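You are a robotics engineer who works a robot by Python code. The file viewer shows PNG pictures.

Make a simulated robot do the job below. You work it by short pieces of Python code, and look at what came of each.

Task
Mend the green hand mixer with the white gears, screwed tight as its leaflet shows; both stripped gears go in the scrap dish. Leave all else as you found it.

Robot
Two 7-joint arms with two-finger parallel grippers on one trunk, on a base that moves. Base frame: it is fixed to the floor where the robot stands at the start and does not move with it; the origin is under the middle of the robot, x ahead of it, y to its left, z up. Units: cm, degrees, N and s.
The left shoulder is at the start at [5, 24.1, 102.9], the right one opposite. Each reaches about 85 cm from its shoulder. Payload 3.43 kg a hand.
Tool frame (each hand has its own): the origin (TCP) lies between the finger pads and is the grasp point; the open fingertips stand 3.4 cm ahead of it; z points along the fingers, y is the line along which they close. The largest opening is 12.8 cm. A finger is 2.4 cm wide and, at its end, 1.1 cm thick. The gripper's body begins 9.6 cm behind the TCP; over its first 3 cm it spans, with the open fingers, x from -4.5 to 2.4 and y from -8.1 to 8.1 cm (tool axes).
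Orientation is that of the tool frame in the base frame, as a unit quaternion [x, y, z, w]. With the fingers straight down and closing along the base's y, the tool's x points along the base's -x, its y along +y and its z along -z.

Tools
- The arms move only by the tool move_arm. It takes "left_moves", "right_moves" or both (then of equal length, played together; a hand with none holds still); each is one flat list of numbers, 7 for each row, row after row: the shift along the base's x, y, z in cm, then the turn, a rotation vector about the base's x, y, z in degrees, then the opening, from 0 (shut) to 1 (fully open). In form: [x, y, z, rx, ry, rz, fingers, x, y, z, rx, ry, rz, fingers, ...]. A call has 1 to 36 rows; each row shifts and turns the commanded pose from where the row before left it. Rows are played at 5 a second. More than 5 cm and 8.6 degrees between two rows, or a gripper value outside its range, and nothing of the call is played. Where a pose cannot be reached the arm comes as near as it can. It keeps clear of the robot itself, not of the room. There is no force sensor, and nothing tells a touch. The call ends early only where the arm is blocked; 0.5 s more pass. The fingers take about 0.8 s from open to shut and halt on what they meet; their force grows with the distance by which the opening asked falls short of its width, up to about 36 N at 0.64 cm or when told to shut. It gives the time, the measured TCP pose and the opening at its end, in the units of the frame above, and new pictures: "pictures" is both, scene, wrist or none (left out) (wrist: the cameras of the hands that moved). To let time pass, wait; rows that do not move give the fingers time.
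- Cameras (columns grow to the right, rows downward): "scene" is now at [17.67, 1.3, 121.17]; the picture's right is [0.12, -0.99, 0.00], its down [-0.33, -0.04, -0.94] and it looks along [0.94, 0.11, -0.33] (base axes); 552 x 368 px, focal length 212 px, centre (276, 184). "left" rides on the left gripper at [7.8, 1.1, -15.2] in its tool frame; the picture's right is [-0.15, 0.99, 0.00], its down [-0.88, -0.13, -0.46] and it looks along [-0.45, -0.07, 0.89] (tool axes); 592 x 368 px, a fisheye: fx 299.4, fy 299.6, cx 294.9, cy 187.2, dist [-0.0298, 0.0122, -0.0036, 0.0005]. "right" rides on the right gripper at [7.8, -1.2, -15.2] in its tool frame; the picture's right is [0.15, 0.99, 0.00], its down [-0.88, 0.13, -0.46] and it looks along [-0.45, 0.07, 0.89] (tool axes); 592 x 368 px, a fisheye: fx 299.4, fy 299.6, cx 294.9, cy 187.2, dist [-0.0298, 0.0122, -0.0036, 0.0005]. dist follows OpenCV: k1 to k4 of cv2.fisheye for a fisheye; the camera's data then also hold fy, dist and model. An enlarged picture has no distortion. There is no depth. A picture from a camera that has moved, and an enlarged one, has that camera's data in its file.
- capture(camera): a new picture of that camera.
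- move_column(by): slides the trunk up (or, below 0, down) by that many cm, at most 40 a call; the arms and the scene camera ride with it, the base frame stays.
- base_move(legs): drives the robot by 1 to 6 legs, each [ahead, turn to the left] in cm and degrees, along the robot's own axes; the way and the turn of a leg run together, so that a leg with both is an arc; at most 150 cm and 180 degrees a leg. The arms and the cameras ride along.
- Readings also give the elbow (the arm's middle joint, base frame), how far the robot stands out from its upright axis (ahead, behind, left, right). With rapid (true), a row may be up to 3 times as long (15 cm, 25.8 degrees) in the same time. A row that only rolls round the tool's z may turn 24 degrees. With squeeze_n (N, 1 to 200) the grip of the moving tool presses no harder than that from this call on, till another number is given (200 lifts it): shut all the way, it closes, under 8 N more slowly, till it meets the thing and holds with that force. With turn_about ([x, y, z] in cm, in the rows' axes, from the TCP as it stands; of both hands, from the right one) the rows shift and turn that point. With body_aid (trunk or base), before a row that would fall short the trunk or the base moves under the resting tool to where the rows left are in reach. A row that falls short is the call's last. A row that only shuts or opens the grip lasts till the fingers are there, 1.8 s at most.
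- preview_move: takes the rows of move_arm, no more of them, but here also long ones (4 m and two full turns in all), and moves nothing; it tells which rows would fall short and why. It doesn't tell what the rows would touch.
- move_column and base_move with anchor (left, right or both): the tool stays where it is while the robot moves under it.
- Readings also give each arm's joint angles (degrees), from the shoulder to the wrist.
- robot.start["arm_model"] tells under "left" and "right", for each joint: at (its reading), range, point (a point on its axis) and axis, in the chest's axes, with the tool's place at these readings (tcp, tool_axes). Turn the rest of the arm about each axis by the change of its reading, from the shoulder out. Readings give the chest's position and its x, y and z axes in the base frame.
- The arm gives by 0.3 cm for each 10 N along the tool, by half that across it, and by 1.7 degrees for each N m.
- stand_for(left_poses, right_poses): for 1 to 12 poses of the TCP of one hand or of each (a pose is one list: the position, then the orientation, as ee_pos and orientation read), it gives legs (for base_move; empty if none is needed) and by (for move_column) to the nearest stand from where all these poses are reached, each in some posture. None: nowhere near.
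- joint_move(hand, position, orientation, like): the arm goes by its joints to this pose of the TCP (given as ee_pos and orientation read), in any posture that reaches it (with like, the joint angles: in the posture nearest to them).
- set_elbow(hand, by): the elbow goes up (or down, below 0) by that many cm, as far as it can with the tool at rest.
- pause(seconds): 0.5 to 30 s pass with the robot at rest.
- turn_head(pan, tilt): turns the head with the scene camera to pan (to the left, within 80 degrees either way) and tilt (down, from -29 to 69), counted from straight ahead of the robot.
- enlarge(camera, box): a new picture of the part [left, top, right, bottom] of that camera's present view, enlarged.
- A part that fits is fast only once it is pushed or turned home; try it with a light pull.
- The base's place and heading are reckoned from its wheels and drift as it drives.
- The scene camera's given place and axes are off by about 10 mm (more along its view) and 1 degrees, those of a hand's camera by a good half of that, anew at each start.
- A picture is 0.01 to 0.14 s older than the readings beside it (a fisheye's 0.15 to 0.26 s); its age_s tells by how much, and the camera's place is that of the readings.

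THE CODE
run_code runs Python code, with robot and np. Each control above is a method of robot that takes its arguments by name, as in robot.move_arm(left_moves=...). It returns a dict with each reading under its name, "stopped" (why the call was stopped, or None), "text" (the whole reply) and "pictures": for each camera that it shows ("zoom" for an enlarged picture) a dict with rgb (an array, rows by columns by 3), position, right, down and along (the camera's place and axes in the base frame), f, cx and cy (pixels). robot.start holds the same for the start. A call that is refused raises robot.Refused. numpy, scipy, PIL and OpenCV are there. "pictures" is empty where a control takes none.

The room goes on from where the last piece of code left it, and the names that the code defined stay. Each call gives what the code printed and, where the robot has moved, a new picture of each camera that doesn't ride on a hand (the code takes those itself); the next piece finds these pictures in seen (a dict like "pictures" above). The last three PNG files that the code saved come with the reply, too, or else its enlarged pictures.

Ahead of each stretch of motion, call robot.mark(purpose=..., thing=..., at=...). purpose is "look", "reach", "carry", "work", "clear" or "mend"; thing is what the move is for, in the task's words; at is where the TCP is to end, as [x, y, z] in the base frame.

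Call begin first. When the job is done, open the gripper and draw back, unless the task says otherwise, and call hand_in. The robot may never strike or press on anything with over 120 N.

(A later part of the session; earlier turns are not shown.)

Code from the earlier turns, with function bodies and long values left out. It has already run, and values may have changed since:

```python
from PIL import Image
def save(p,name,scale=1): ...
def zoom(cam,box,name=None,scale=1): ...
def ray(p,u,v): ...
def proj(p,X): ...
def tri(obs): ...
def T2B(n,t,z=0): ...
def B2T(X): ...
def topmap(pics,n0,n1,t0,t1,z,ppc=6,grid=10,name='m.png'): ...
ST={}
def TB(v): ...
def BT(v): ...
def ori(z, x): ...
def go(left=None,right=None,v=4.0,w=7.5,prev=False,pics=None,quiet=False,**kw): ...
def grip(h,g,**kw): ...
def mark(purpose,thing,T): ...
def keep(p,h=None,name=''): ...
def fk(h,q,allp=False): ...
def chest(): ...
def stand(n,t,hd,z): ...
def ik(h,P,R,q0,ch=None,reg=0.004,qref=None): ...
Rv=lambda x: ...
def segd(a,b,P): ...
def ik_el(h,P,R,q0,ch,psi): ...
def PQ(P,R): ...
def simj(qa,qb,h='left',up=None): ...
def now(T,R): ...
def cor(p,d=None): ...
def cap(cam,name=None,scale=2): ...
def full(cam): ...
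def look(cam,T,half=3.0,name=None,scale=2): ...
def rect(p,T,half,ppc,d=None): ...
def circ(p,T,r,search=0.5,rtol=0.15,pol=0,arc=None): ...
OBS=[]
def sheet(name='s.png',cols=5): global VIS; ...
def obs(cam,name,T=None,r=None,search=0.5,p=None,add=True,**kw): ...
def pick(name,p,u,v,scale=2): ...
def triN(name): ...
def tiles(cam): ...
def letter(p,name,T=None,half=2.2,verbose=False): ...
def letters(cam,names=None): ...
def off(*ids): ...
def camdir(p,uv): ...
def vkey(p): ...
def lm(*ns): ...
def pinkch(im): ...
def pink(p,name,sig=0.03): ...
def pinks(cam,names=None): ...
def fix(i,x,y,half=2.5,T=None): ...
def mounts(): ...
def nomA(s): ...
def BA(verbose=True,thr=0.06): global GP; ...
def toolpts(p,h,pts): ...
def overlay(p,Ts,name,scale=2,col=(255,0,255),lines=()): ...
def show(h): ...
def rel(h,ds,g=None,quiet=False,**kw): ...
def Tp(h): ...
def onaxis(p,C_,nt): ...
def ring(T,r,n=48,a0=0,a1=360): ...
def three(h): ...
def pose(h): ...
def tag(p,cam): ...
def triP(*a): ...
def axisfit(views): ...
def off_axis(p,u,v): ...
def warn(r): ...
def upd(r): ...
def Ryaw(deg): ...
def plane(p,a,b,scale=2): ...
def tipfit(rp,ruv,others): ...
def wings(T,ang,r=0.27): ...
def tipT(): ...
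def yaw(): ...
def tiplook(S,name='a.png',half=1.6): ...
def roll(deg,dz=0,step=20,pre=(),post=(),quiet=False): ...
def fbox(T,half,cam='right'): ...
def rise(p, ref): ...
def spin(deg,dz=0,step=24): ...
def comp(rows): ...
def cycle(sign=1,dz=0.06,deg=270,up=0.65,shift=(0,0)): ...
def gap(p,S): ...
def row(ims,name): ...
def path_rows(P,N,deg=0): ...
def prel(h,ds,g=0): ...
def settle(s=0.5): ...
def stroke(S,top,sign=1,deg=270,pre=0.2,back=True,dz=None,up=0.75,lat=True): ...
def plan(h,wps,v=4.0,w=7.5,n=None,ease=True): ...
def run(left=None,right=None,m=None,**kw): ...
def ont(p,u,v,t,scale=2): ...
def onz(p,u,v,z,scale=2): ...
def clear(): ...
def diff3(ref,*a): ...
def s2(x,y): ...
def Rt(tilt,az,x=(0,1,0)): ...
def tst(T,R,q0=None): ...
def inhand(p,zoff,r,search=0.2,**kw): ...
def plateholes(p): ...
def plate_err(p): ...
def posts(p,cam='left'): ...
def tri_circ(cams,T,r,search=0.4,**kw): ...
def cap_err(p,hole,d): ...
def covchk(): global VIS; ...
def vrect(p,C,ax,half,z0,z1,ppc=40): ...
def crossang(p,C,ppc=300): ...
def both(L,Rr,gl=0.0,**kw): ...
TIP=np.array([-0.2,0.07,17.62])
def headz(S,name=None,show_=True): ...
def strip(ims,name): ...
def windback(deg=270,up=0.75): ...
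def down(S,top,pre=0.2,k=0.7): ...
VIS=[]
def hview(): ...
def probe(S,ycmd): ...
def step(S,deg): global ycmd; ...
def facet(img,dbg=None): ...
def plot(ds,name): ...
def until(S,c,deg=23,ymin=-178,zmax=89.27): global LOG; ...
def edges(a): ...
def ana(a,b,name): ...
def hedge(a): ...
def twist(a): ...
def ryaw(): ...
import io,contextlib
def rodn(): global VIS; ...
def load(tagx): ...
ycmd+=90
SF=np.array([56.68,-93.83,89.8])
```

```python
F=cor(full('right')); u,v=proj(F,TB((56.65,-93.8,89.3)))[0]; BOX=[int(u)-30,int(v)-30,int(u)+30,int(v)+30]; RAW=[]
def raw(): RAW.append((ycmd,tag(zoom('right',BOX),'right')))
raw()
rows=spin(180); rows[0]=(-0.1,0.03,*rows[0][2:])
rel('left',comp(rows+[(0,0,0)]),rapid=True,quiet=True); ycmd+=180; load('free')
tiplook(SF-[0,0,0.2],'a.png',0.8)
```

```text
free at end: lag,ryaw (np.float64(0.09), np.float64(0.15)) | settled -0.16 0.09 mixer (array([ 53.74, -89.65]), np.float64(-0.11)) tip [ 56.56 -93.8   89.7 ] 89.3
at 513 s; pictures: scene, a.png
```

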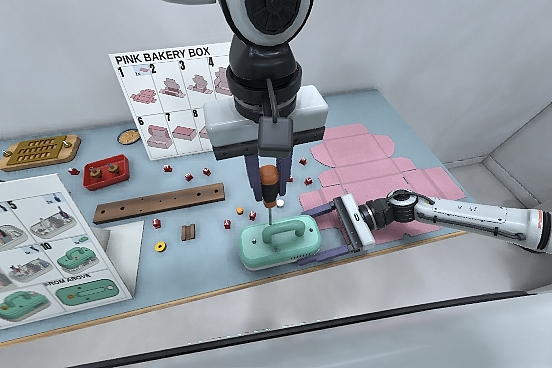

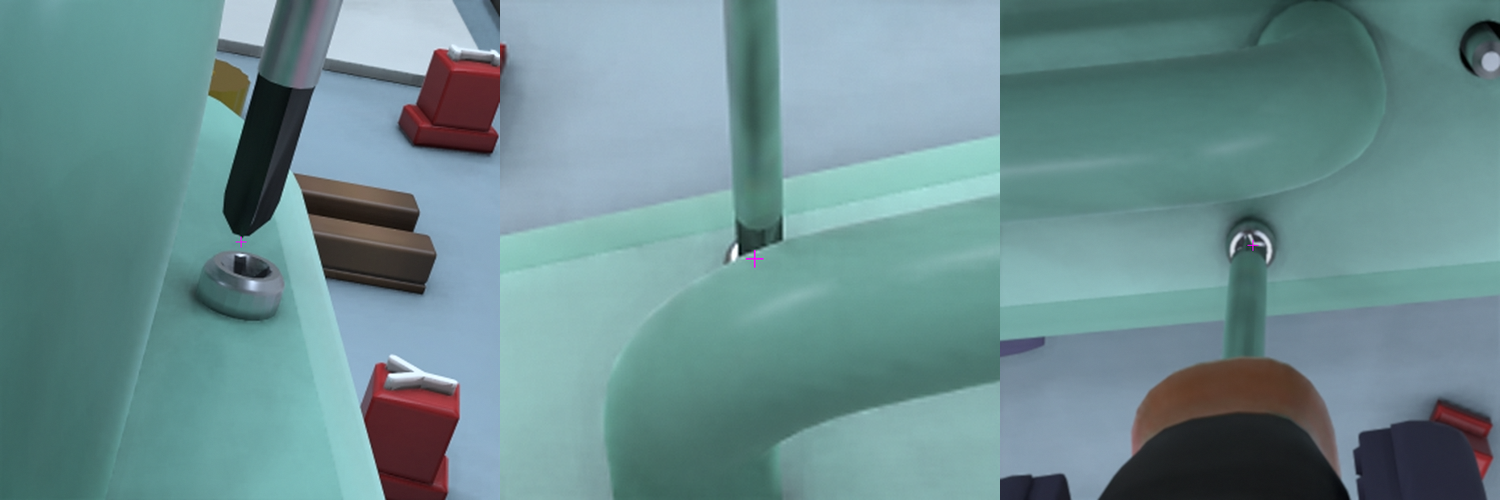

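```python
SF=np.array([56.63,-93.77,89.8]); LOG=[]
rel('left',down(SF,89.44,pre=0.25)+[(0,0,0)],quiet=True); load('seated'); raw(); probe(SF,ycmd); f_=facet(LOG[-1]); print('  slip',round((f_[2]-(ycmd+16.9)+9)%18-9,1))
for i in range(3):
    rel('left',comp([(0,0,0,0,0,-41/3)]*3),rapid=True,quiet=True); ycmd-=41
    load(ycmd); raw(); im=headz(SF); o=Image.new('RGB',(400,925)); o.paste(im,(0,0)); o.paste(Image.fromarray(hview()['rgb']).resize((400,400)),(0,525)); LOG.append(o)
    f_=facet(o); slip=(f_[2]-(ycmd+16.9)+9)%18-9; print('  slip',round(slip,1),f_[:4],ST['left_finger_gap'])
    if abs(slip)>3 or abs(ST['left_finger_gap']-2.89)>0.015 or tipT()[2]>89.27: print('resists'); break
strip(LOG,'a.png'); strip([Image.fromarray(p['rgb']).crop((170,150,420,400)).resize((500,500),Image.LANCZOS) for _,p in RAW[-4:]],'b.png')
```

```text
seated at end: lag,ryaw (np.float64(-0.02), np.float64(0.08)) | settled -0.01 0.17 mixer (array([ 53.75, -89.66]), np.float64(-0.1)) tip [ 56.75 -93.8   89.18] 89.1
cmd 93.3 lag -0.01 tip [ 56.75 -93.83  89.18] gap 2.89 right [  53.73 -101.99   84.58] 9.14
  slip 1.1
52.30000000000001 at end: lag,ryaw (np.float64(0.37), np.float64(-0.15)) | settled 0.11 -0.07 mixer (array([ 53.82, -89.66]), np.float64(-0.35)) tip [ 56.76 -93.96  89.13] 52.7
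  slip 1.0 (np.float64(212.0), np.float64(385.3), np.float64(16.2), np.float64(22.9)) 2.89
11.300000000000011 at end: lag,ryaw (np.float64(0.41), np.float64(-0.22)) | settled 0.1 0.02 mixer (array([ 53.83, -89.64]), np.float64(-0.35)) tip [ 56.7  -93.97  89.15] 14.6
  slip 1.2 (np.float64(208.0), np.float64(378.9), np.float64(11.4), np.float64(26.5)) 2.89
-29.69999999999999 at end: lag,ryaw (np.float64(0.67), np.float64(-0.31)) | settled -0.03 -0.21 mixer (array([ 53.84, -89.65]), np.float64(-0.52)) tip [ 56.7  -93.94  89.13] -25.0
  slip 1.9 (np.float64(212.0), np.float64(378.2), np.float64(7.1), np.float64(22.4)) 2.89
at 519 s; pictures: scene, a.png, b.png
```

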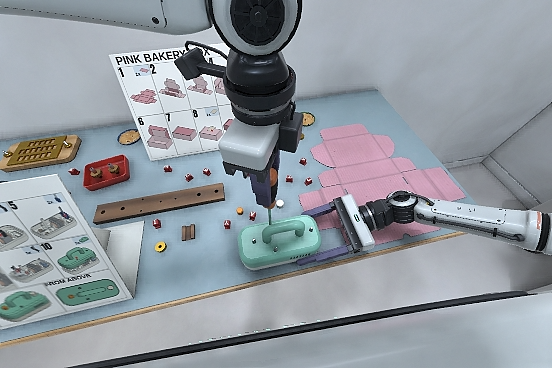

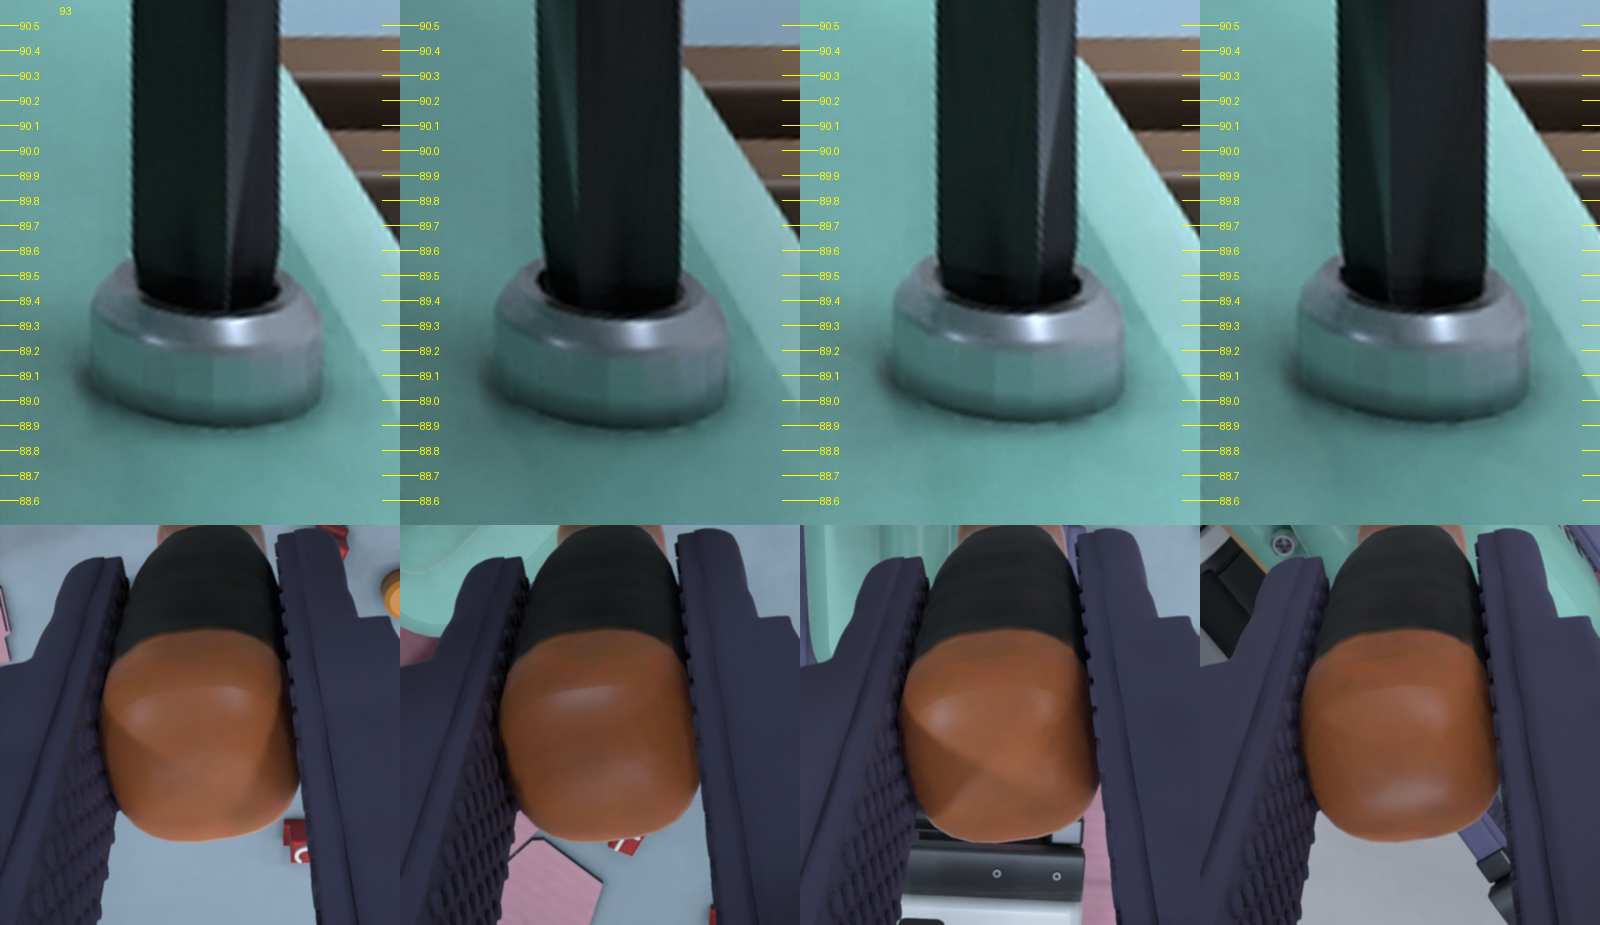

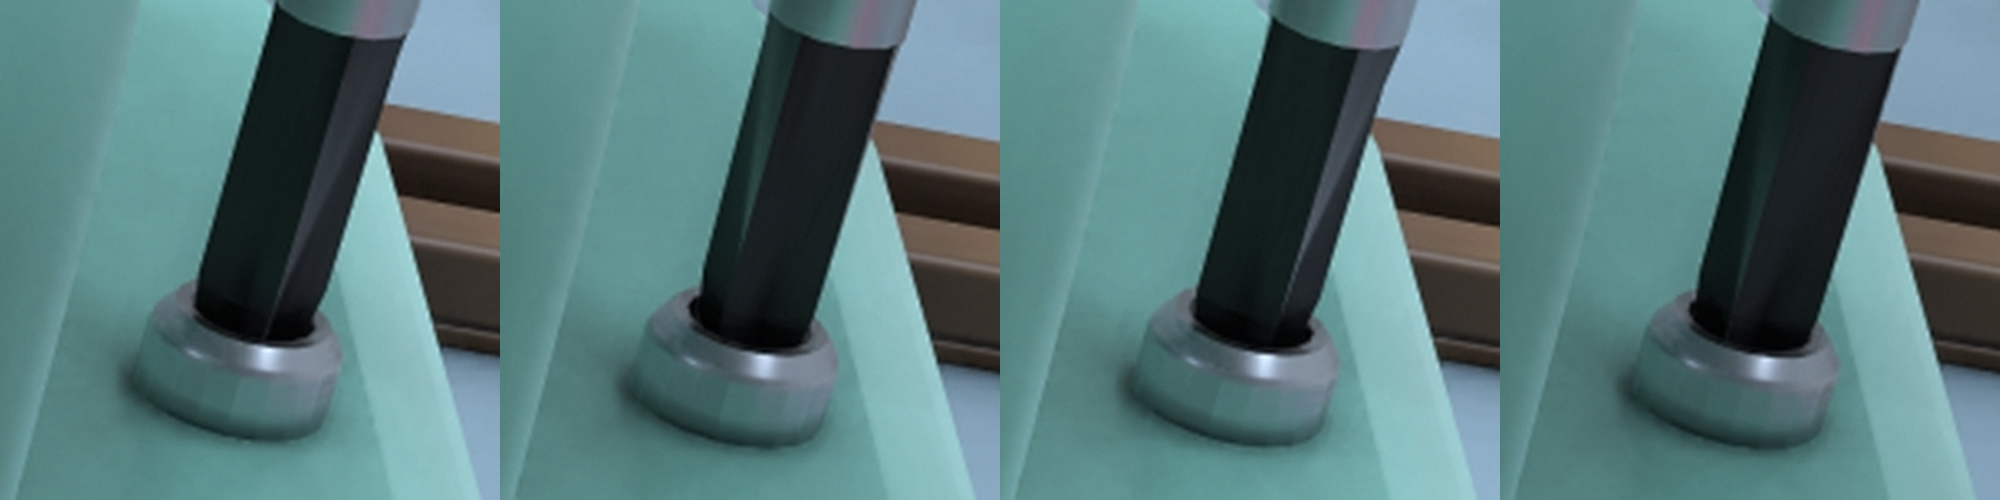

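```python
def tcp_for(tip,R_): return TB(np.array(tip,float))-R_.apply(TIP)
SN=np.array([50.80,-93.79,89.8]); tp=tipT(); y0=yaw()
ys=[y0,y0+25,y0+80,y0+135,144.7]; ts=[tp+[0,0,1.6],(56.5,-93.8,96.5),(53.7,-93.8,98.6),(50.9,-93.8,96.5),(50.8,-93.79,90.6)]
wl=[(tcp_for(t_,Ryaw(y_)),Ryaw(y_),0.0,v_) for t_,y_,v_ in zip(ts,ys,(1.5,3,2,2,2.2))]
run(left=wl,m=('reach','near screw',BT(wl[-1][0])),w=22); ycmd=144.7
settle(); print(tipT(),yaw(),clear())
pR=look('right',SN+[0,0,0.4],1.0,'a.png',2); pS=look('scene',SN+[0,0,0.4],1.0,'b.png',2); pL=look('left',SN+[0,0,0.4],1.0,'c.png',2)
```

```text
12 rows every row is in reach
left T [50.61 -93.88 108.08] z [-0.003 -0.001 -1.000] x [-0.583 -0.812 0.003] gap 2.89 q [143 1 -116 113 140 -57 141] elb [48 -68 147] t 522.1
[ 50.61 -93.67  90.48] 144.40046483810994 35.5
at 524 s; pictures: scene, a.png, b.png, c.png
```

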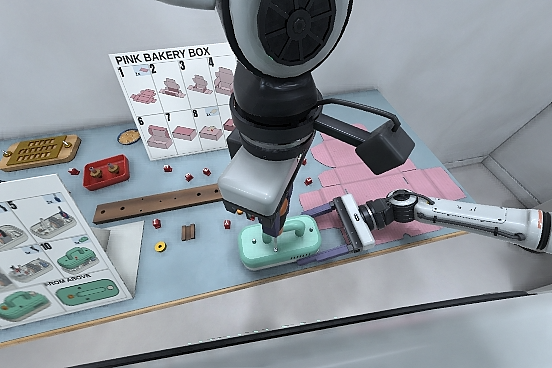

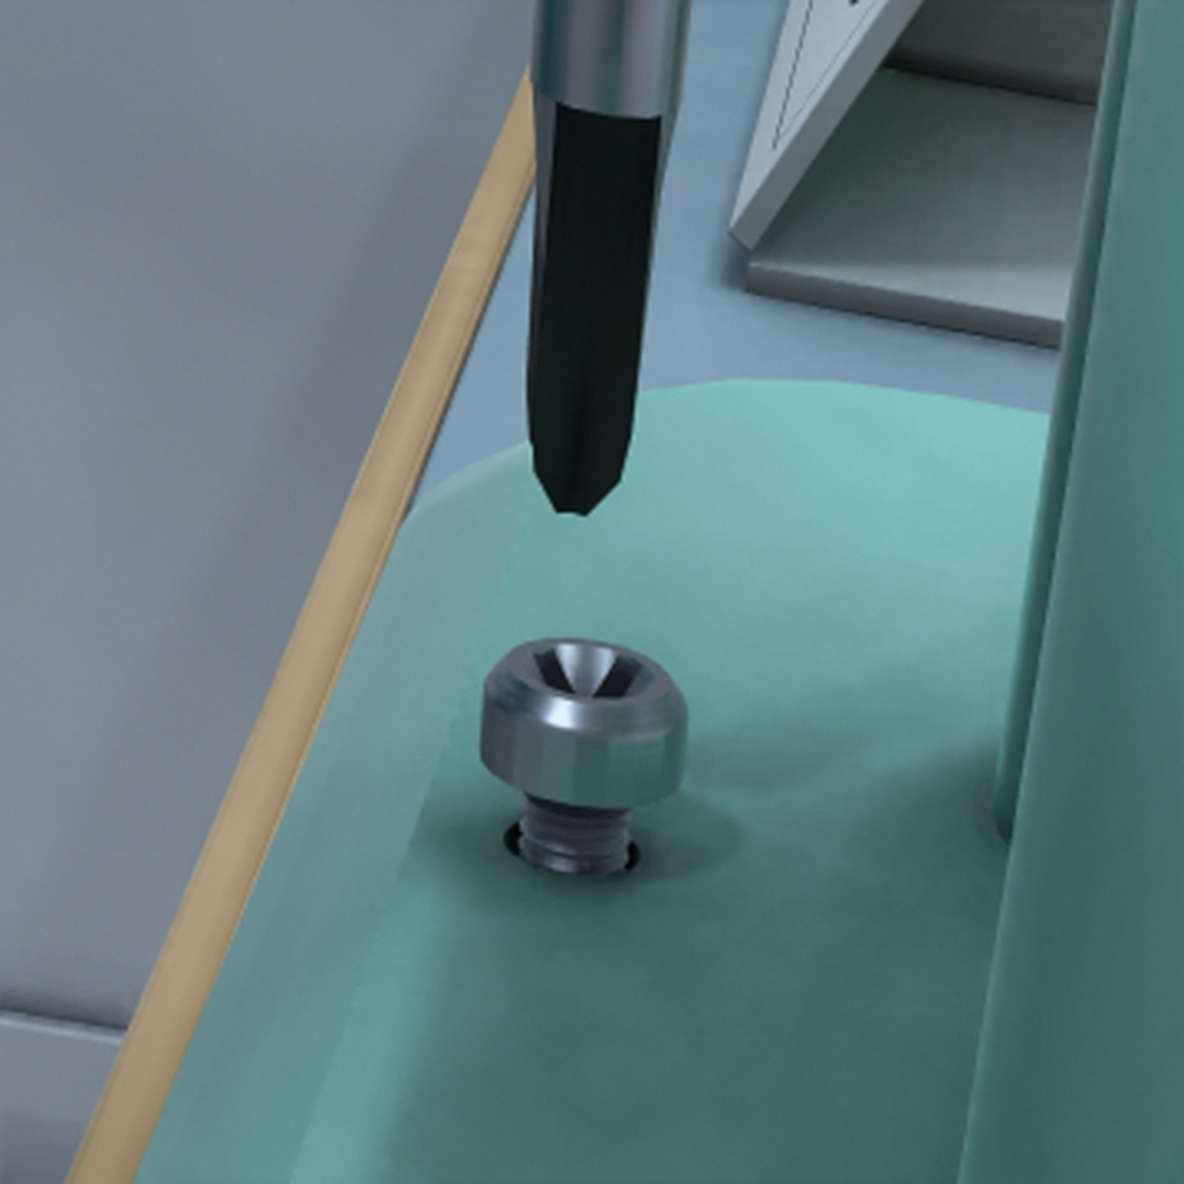

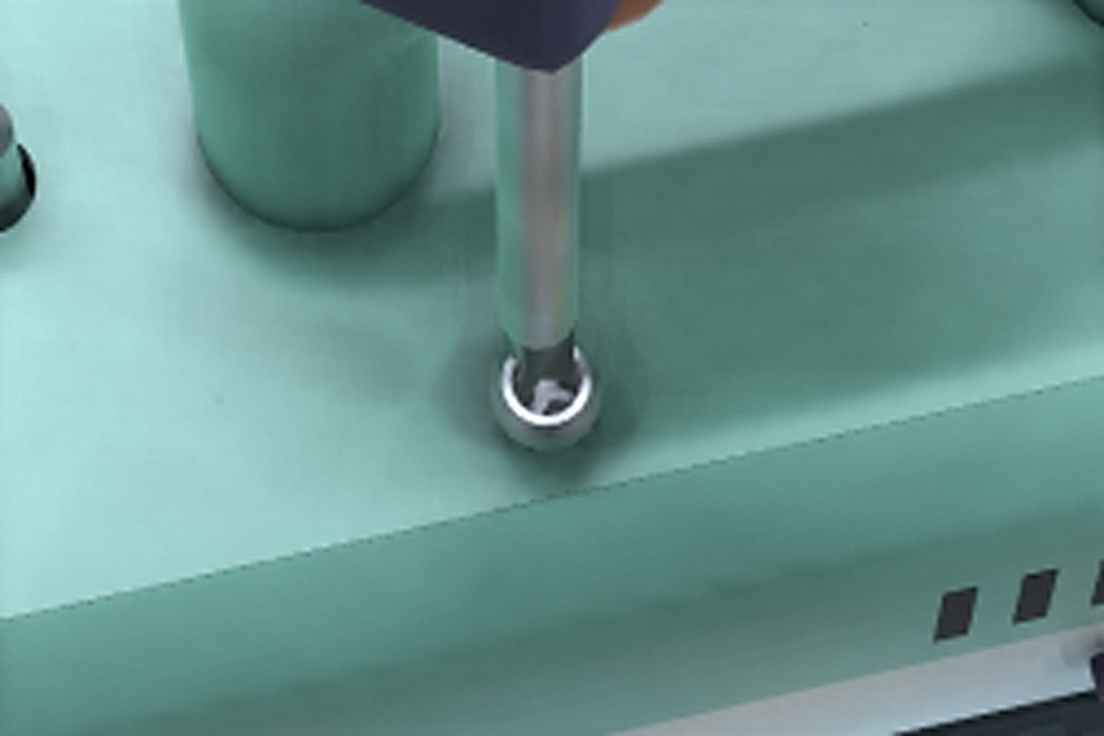

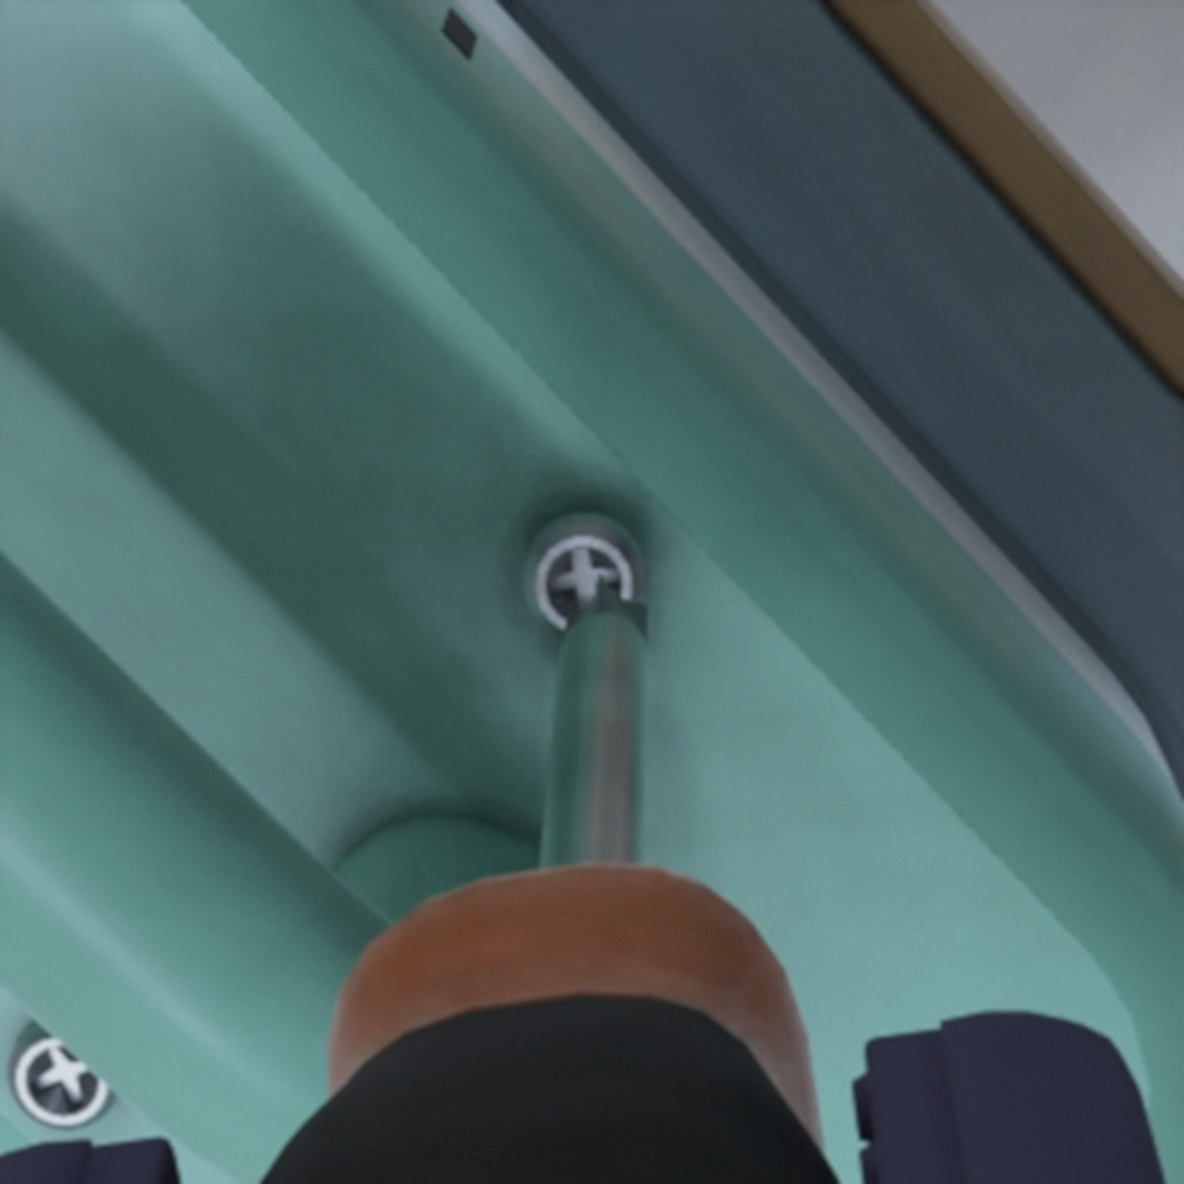

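```python
d,res=diff3(SN,(pR,(573,510),(587,668)),(pS,(545,379),(546,386)),(pL,(604,604),(584,585))); print(d,res)
SN=tipT()-d; print('screw in tip frame',SN); print('cross',crossang(pL,onz(pL,583,578,89.55))[0])
```

```text
[-0.12  0.07  0.62] [ 0.   -0.01 -0.04 -0.   -0.02 -0.03]
screw in tip frame [ 50.74 -93.74  89.86]
cross 54.98040858731433
at 524 s; pictures: none, as the robot has not moved
```

```python
SN=np.array([50.75,-93.76,89.86]); topN=89.84; mark('work','near screw',(50.8,-93.9,107.1))
SNv=np.array([50.85,-93.76,89.8])
ims=[headz(SNv)]
rel('left',down(SN,topN,k=0.8)+[(0,0,0)],quiet=True); print('seated',tipT(),yaw()); ims.append(headz(SNv))
if abs(tipT()[2]-(topN-0.3))<0.12:
    d=(SN-tipT())*0.6; rows=spin(-270,-0.06); rows[0]=(d[0],d[1],*rows[0][2:])
    rel('left',comp(rows),rapid=True,quiet=True); ycmd-=270; topN-=0.06; load('end'); ims.append(headz(SNv))
strip(ims,'b.png'); tiplook(SN,'a.png',1.0)
```

```text
seated [ 50.66 -93.8   89.48] 144.3035793995861
end at end: lag,ryaw (np.float64(-0.03), np.float64(0.12)) | settled -0.03 0.18 mixer (array([ 53.76, -89.64]), np.float64(-0.12)) tip [ 50.75 -93.79  89.45] -106.4
at 528 s; pictures: scene, b.png, a.png
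```

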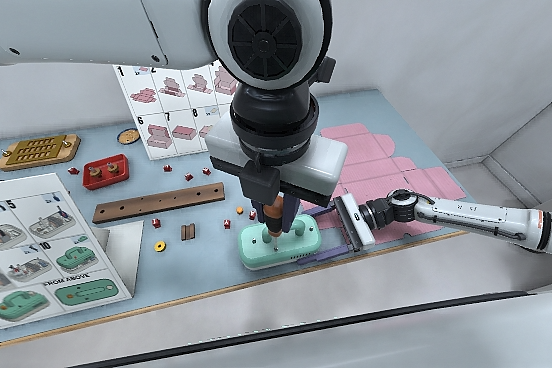

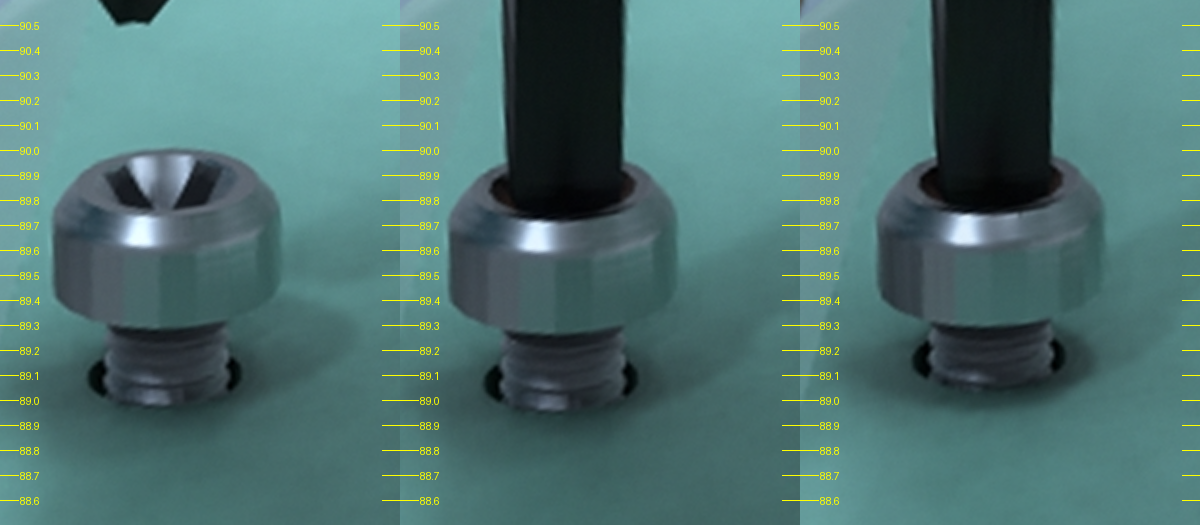

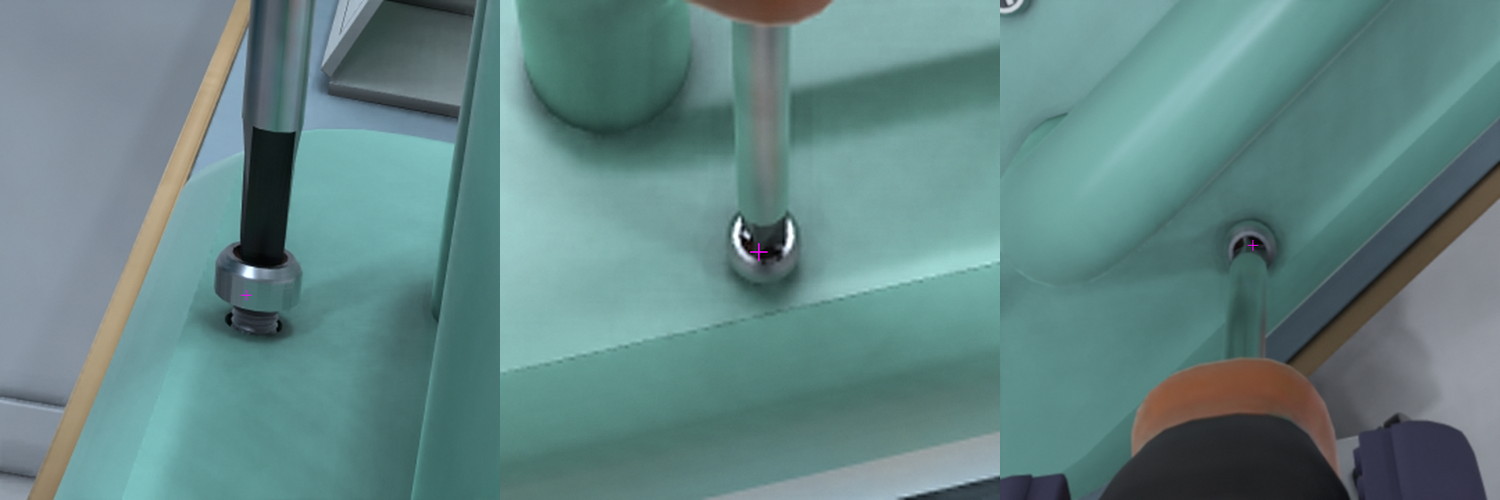

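```python
ims=[ims[-1]]; topN=89.75
for i in range(5):
    windback(); ycmd+=270; fr=tipT()
    rel('left',comp(down(SN,topN)+spin(-270,-0.06)),rapid=True,quiet=True); topN-=0.06; ycmd-=270
    tp=tipT(); print('free',fr,'end',tp,'expect z',round(topN-0.3,2),'lag',round((yaw()-ycmd+180)%360-180,2),'ryaw',round(ryaw(),2)); ims.append(headz(SNv))
    if abs(tp[2]-(topN-0.3))>0.15: print('not seated'); break
strip(ims[1:],'b.png'); tiplook(SN,'a.png',1.0); print(rodn())
```

```text
free [ 50.86 -93.79  89.94] end [ 50.76 -93.84  89.49] expect z 89.39 lag 0.19 ryaw 0.04
free [ 50.52 -93.69  89.94] end [ 50.75 -93.86  89.34] expect z 89.33 lag -0.1 ryaw 0.11
free [ 50.85 -93.79  89.78] end [ 50.8  -93.83  89.35] expect z 89.27 lag -0.15 ryaw 0.06
free [ 50.78 -93.71  89.81] end [ 50.79 -93.91  89.27] expect z 89.21 lag 0.05 ryaw 0.06
free [ 50.78 -93.97  89.61] end [ 50.84 -93.83  89.22] expect z 89.15 lag -0.31 ryaw -0.01
(array([ 53.8 , -89.63]), np.float64(-0.26))
at 564 s; pictures: scene, b.png, a.png
```

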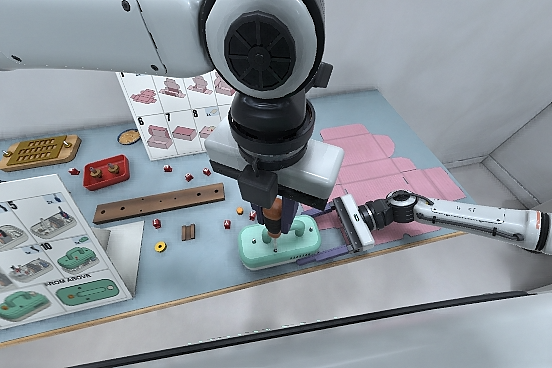

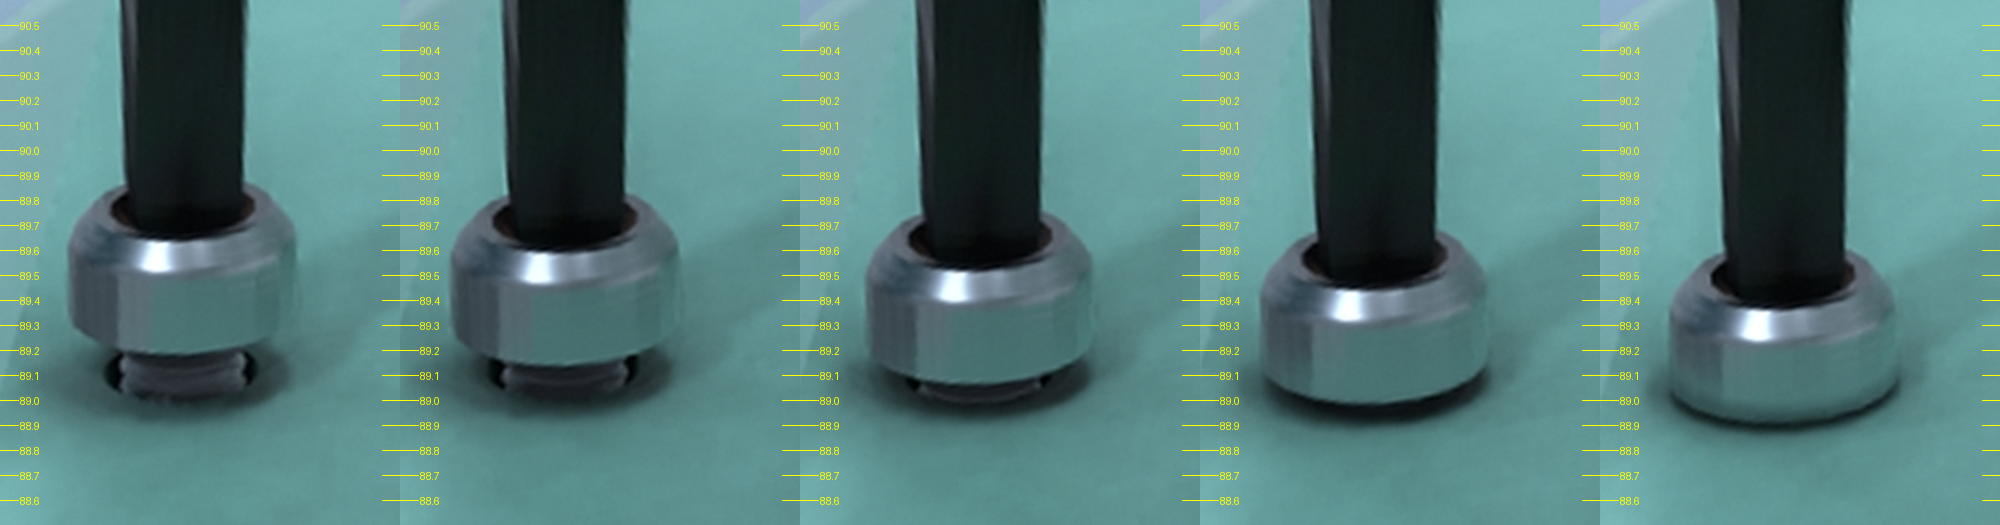

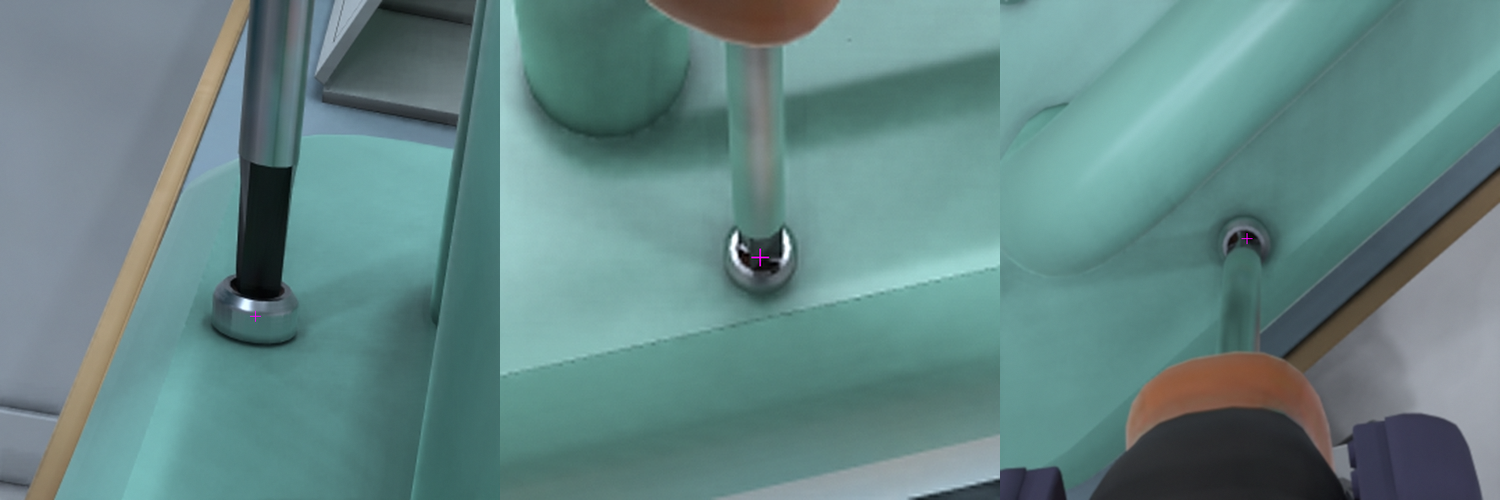

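```python
windback(); ycmd+=270; print('free',tipT())
rel('left',down(SN,89.5,pre=0.25,k=0.8),quiet=True); LOG=[]; RAW=[]
F=cor(full('right')); u,v=proj(F,TB((50.85,-93.8,89.3)))[0]; BOX=[int(u)-30,int(v)-30,int(u)+30,int(v)+30]
for i in range(5):
    dg=41 if i else 59
    rel('left',comp([(0,0,-0.002,0,0,-dg/3)]*3),rapid=True,quiet=True); ycmd-=dg
    load(round(ycmd)); raw(); im=headz(SNv); LOG.append(im)
    f_=facet(im); print('   facet-cmd',round((f_[2]-ycmd)%18,1),[float(x) for x in f_[:4]],ST['left_finger_gap'])
    if abs(ST['left_finger_gap']-2.89)>0.015 or tipT()[2]>89.33 or abs((yaw()-ycmd+180)%360-180)>0.7: print('resists'); break
strip(LOG,'a.png'); strip([Image.fromarray(p['rgb']).crop((196,190,396,390)).resize((400,400),Image.LANCZOS) for _,p in RAW],'b.png')
```

```text
free [ 50.67 -93.63  89.82]
86 at end: lag,ryaw (np.float64(-0.02), np.float64(0.05)) | settled -0.09 -0.01 mixer (array([ 53.77, -89.69]), np.float64(-0.21)) tip [ 50.83 -93.85  89.15] 92.3
   facet-cmd 0.7 [186.0, 396.2, 14.4, 3.3] 2.89
45 at end: lag,ryaw (np.float64(0.22), np.float64(-0.04)) | settled 0.09 -0.03 mixer (array([ 53.75, -89.68]), np.float64(-0.22)) tip [ 50.85 -93.8   89.11] 56.1
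   facet-cmd 17.9 [178.0, 389.2, 8.6, 8.6] 2.89
4 at end: lag,ryaw (np.float64(-0.07), np.float64(-0.01)) | settled -0.1 0.02 mixer (array([ 53.74, -89.68]), np.float64(-0.15)) tip [ 50.85 -93.89  89.15] 17.5
   facet-cmd 0.3 [181.0, 393.1, 4.0, 10.0] 2.89
-37 at end: lag,ryaw (np.float64(-0.01), np.float64(0.07)) | settled -0.01 0.2 mixer (array([ 53.75, -89.67]), np.float64(-0.09)) tip [ 50.89 -93.88  89.14] -20.9
   facet-cmd 17.6 [182.1, 394.7, 16.3, 9.4] 2.89
-78 at end: lag,ryaw (np.float64(-0.1), np.float64(0.06)) | settled -0.16 0.0 mixer (array([ 53.78, -89.67]), np.float64(-0.2)) tip [ 50.86 -93.88  89.18] -60.8
   facet-cmd 0.4 [187.2, 398.0, 12.1, 8.6] 2.89
at 575 s; pictures: scene, a.png, b.png
```

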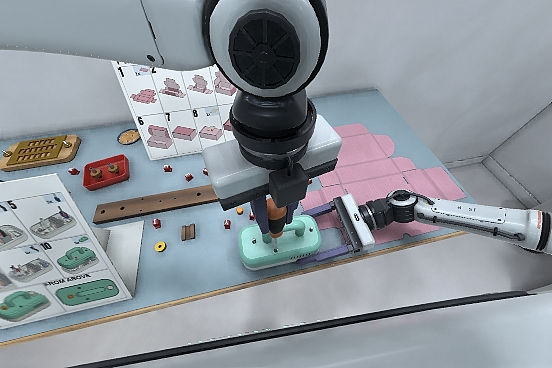

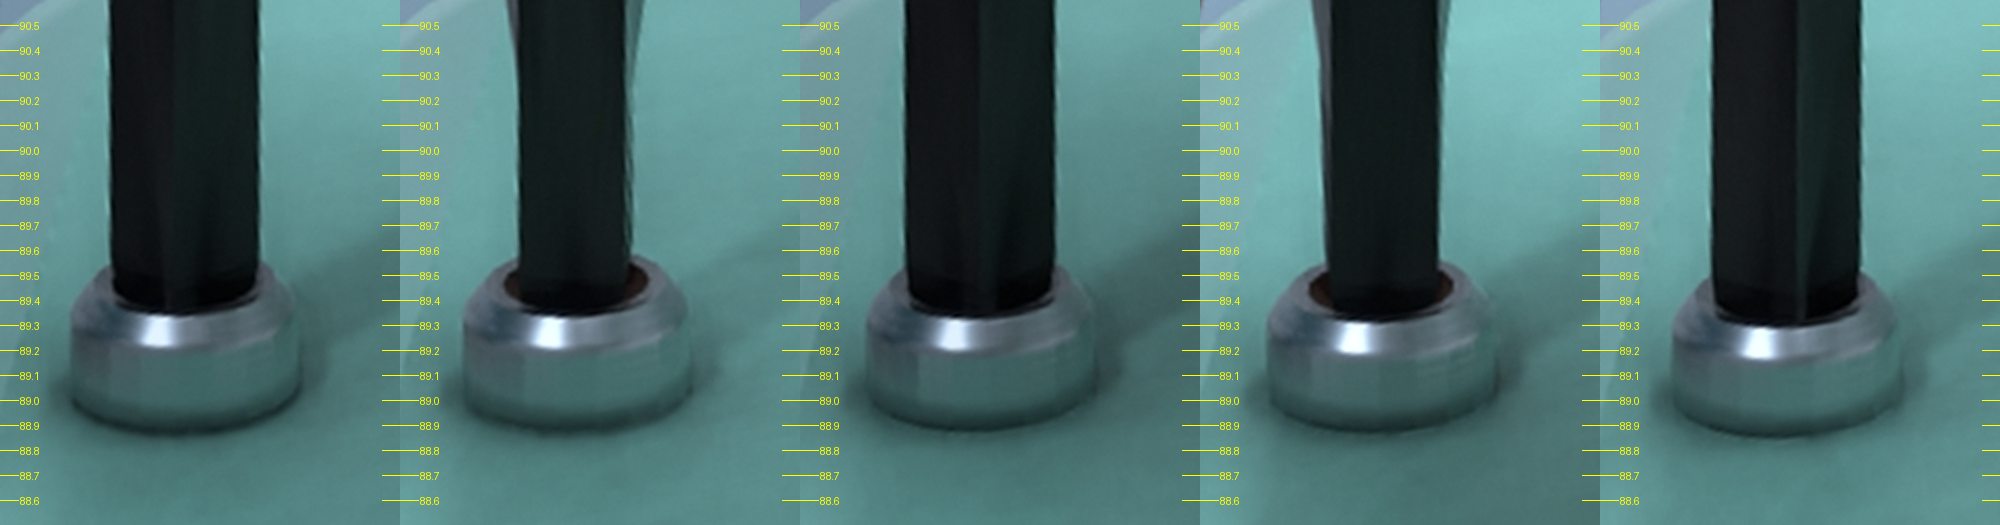

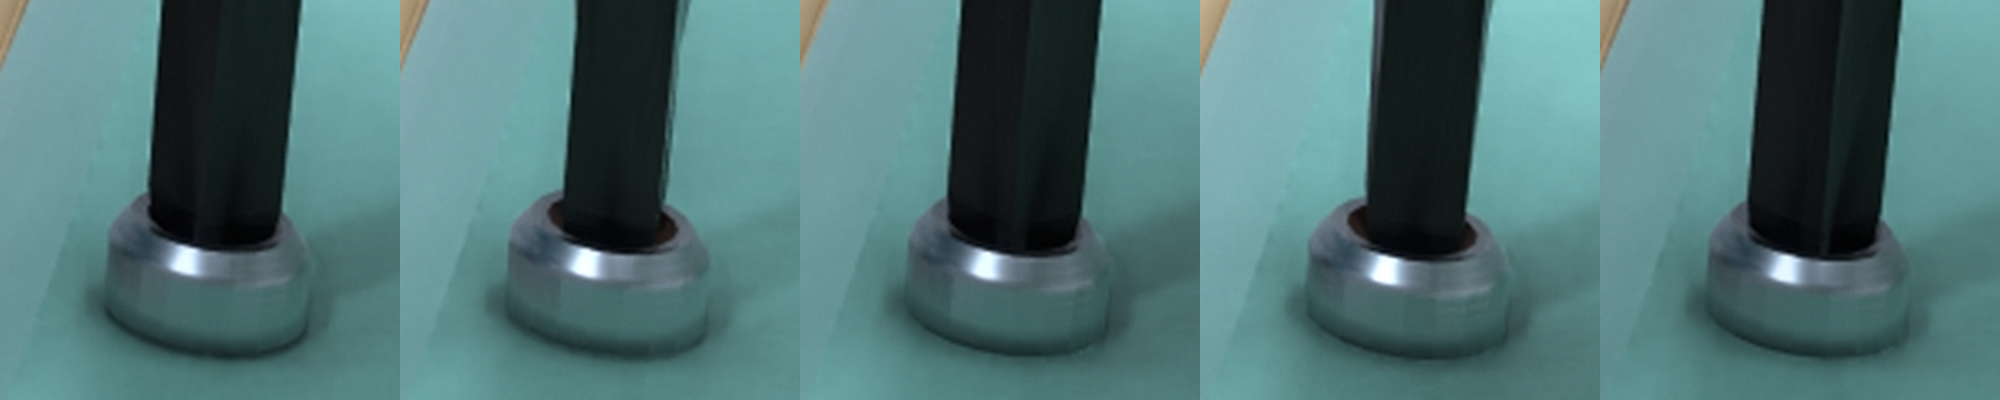

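```python
LOG=LOG[-1:]; 
def steps(n,dg=41):
    global ycmd
    for i in range(n):
        rel('left',comp([(0,0,-0.002,0,0,-dg/3)]*3),rapid=True,quiet=True); ycmd-=dg
        load(round(ycmd)); raw(); im=headz(SNv); LOG.append(im)
        f_=facet(im); print('   facet-cmd',round((f_[2]-ycmd+9)%18-9,1),[float(x) for x in f_[:4]],ST['left_finger_gap'])
        if abs(ST['left_finger_gap']-2.89)>0.015 or tipT()[2]>89.33 or abs((yaw()-ycmd+180)%360-180)>0.7: print('resists'); break
steps(2)
strip(LOG,'a.png'); strip([Image.fromarray(p['rgb']).crop((196,190,396,390)).resize((400,400),Image.LANCZOS) for _,p in RAW[-5:]],'b.png')
```

```text
-119 at end: lag,ryaw (np.float64(0.25), np.float64(-0.04)) | settled 0.12 -0.04 mixer (array([ 53.77, -89.67]), np.float64(-0.25)) tip [ 50.87 -93.93  89.1 ] -100.5
   facet-cmd 1.7 [188.0, 388.2, 8.4, 7.9] 2.89
-160 at end: lag,ryaw (np.float64(-0.01), np.float64(-0.08)) | settled -0.09 -0.13 mixer (array([ 53.8 , -89.67]), np.float64(-0.31)) tip [ 50.77 -93.79  89.2 ] -140.8
   facet-cmd 1.5 [201.0, 394.5, 3.2, 9.6] 2.89
at 578 s; pictures: scene, a.png, b.png
```

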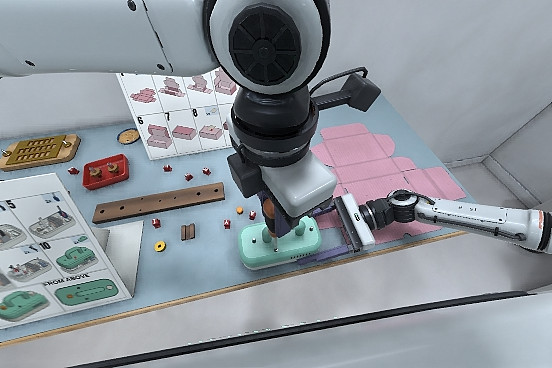

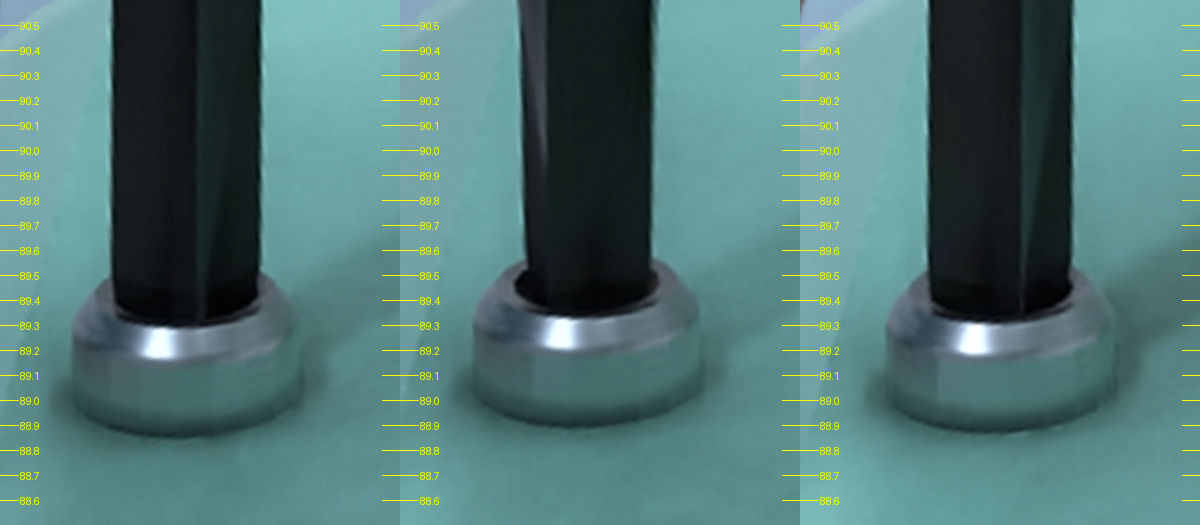

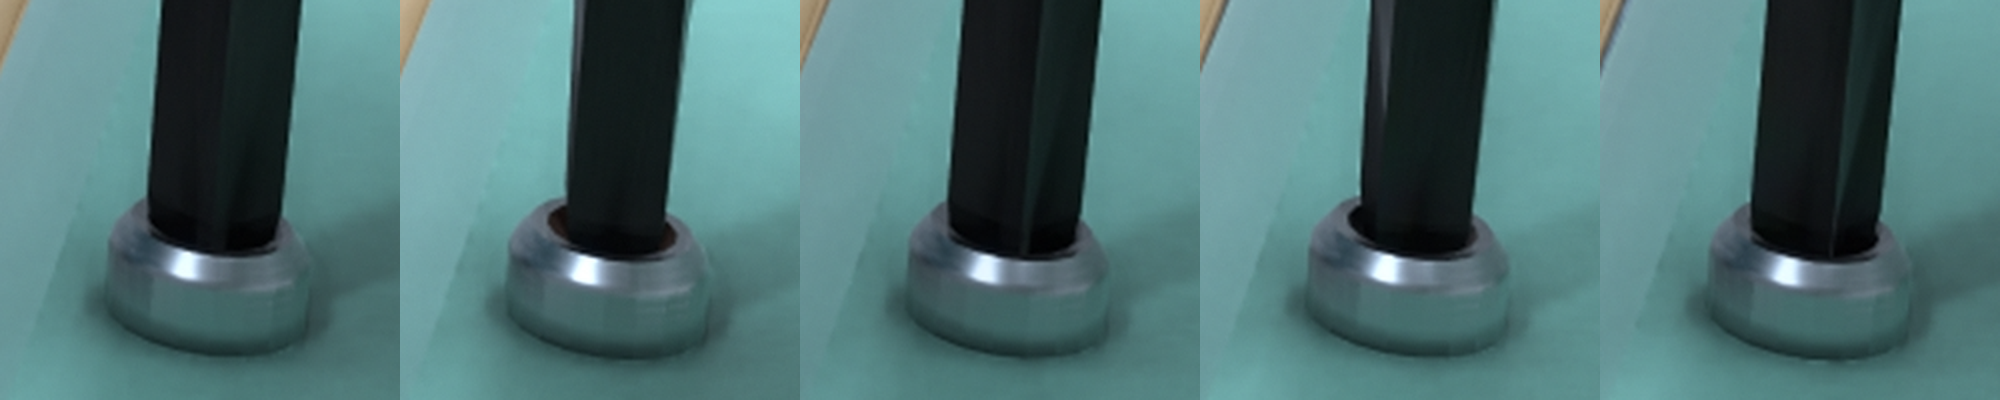

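```python
windback(90,0.8); ycmd+=90; print('free',tipT()); SN=np.array([50.8,-93.8,89.8])
rel('left',comp(down(SN,89.47,pre=0.25,k=0.7)+spin(-95,0,step=16)),rapid=True,quiet=True); ycmd-=95
load(round(ycmd)); raw(); im=headz(SNv); LOG.append(im); f_=facet(im); print('   facet-cmd',round((f_[2]-ycmd+9)%18-9,1),[float(x) for x in f_[:4]],ST['left_finger_gap'])
strip([Image.fromarray(p['rgb']).crop((196,190,396,390)).resize((400,400),Image.LANCZOS) for _,p in RAW[-4:]],'b.png')
look('right',(53.7,-93.8,89.3),4.2,'a.png',2)
```

```text
free [ 50.87 -93.74  89.6 ]
-165 at end: lag,ryaw (np.float64(0.32), np.float64(-0.23)) | settled -0.03 -0.19 mixer (array([ 53.83, -89.69]), np.float64(-0.45)) tip [ 50.72 -93.85  89.19] -145.4
   facet-cmd 2.0 [189.0, 380.2, 16.7, 9.7] 2.89
at 583 s; pictures: scene, b.png, a.png
```

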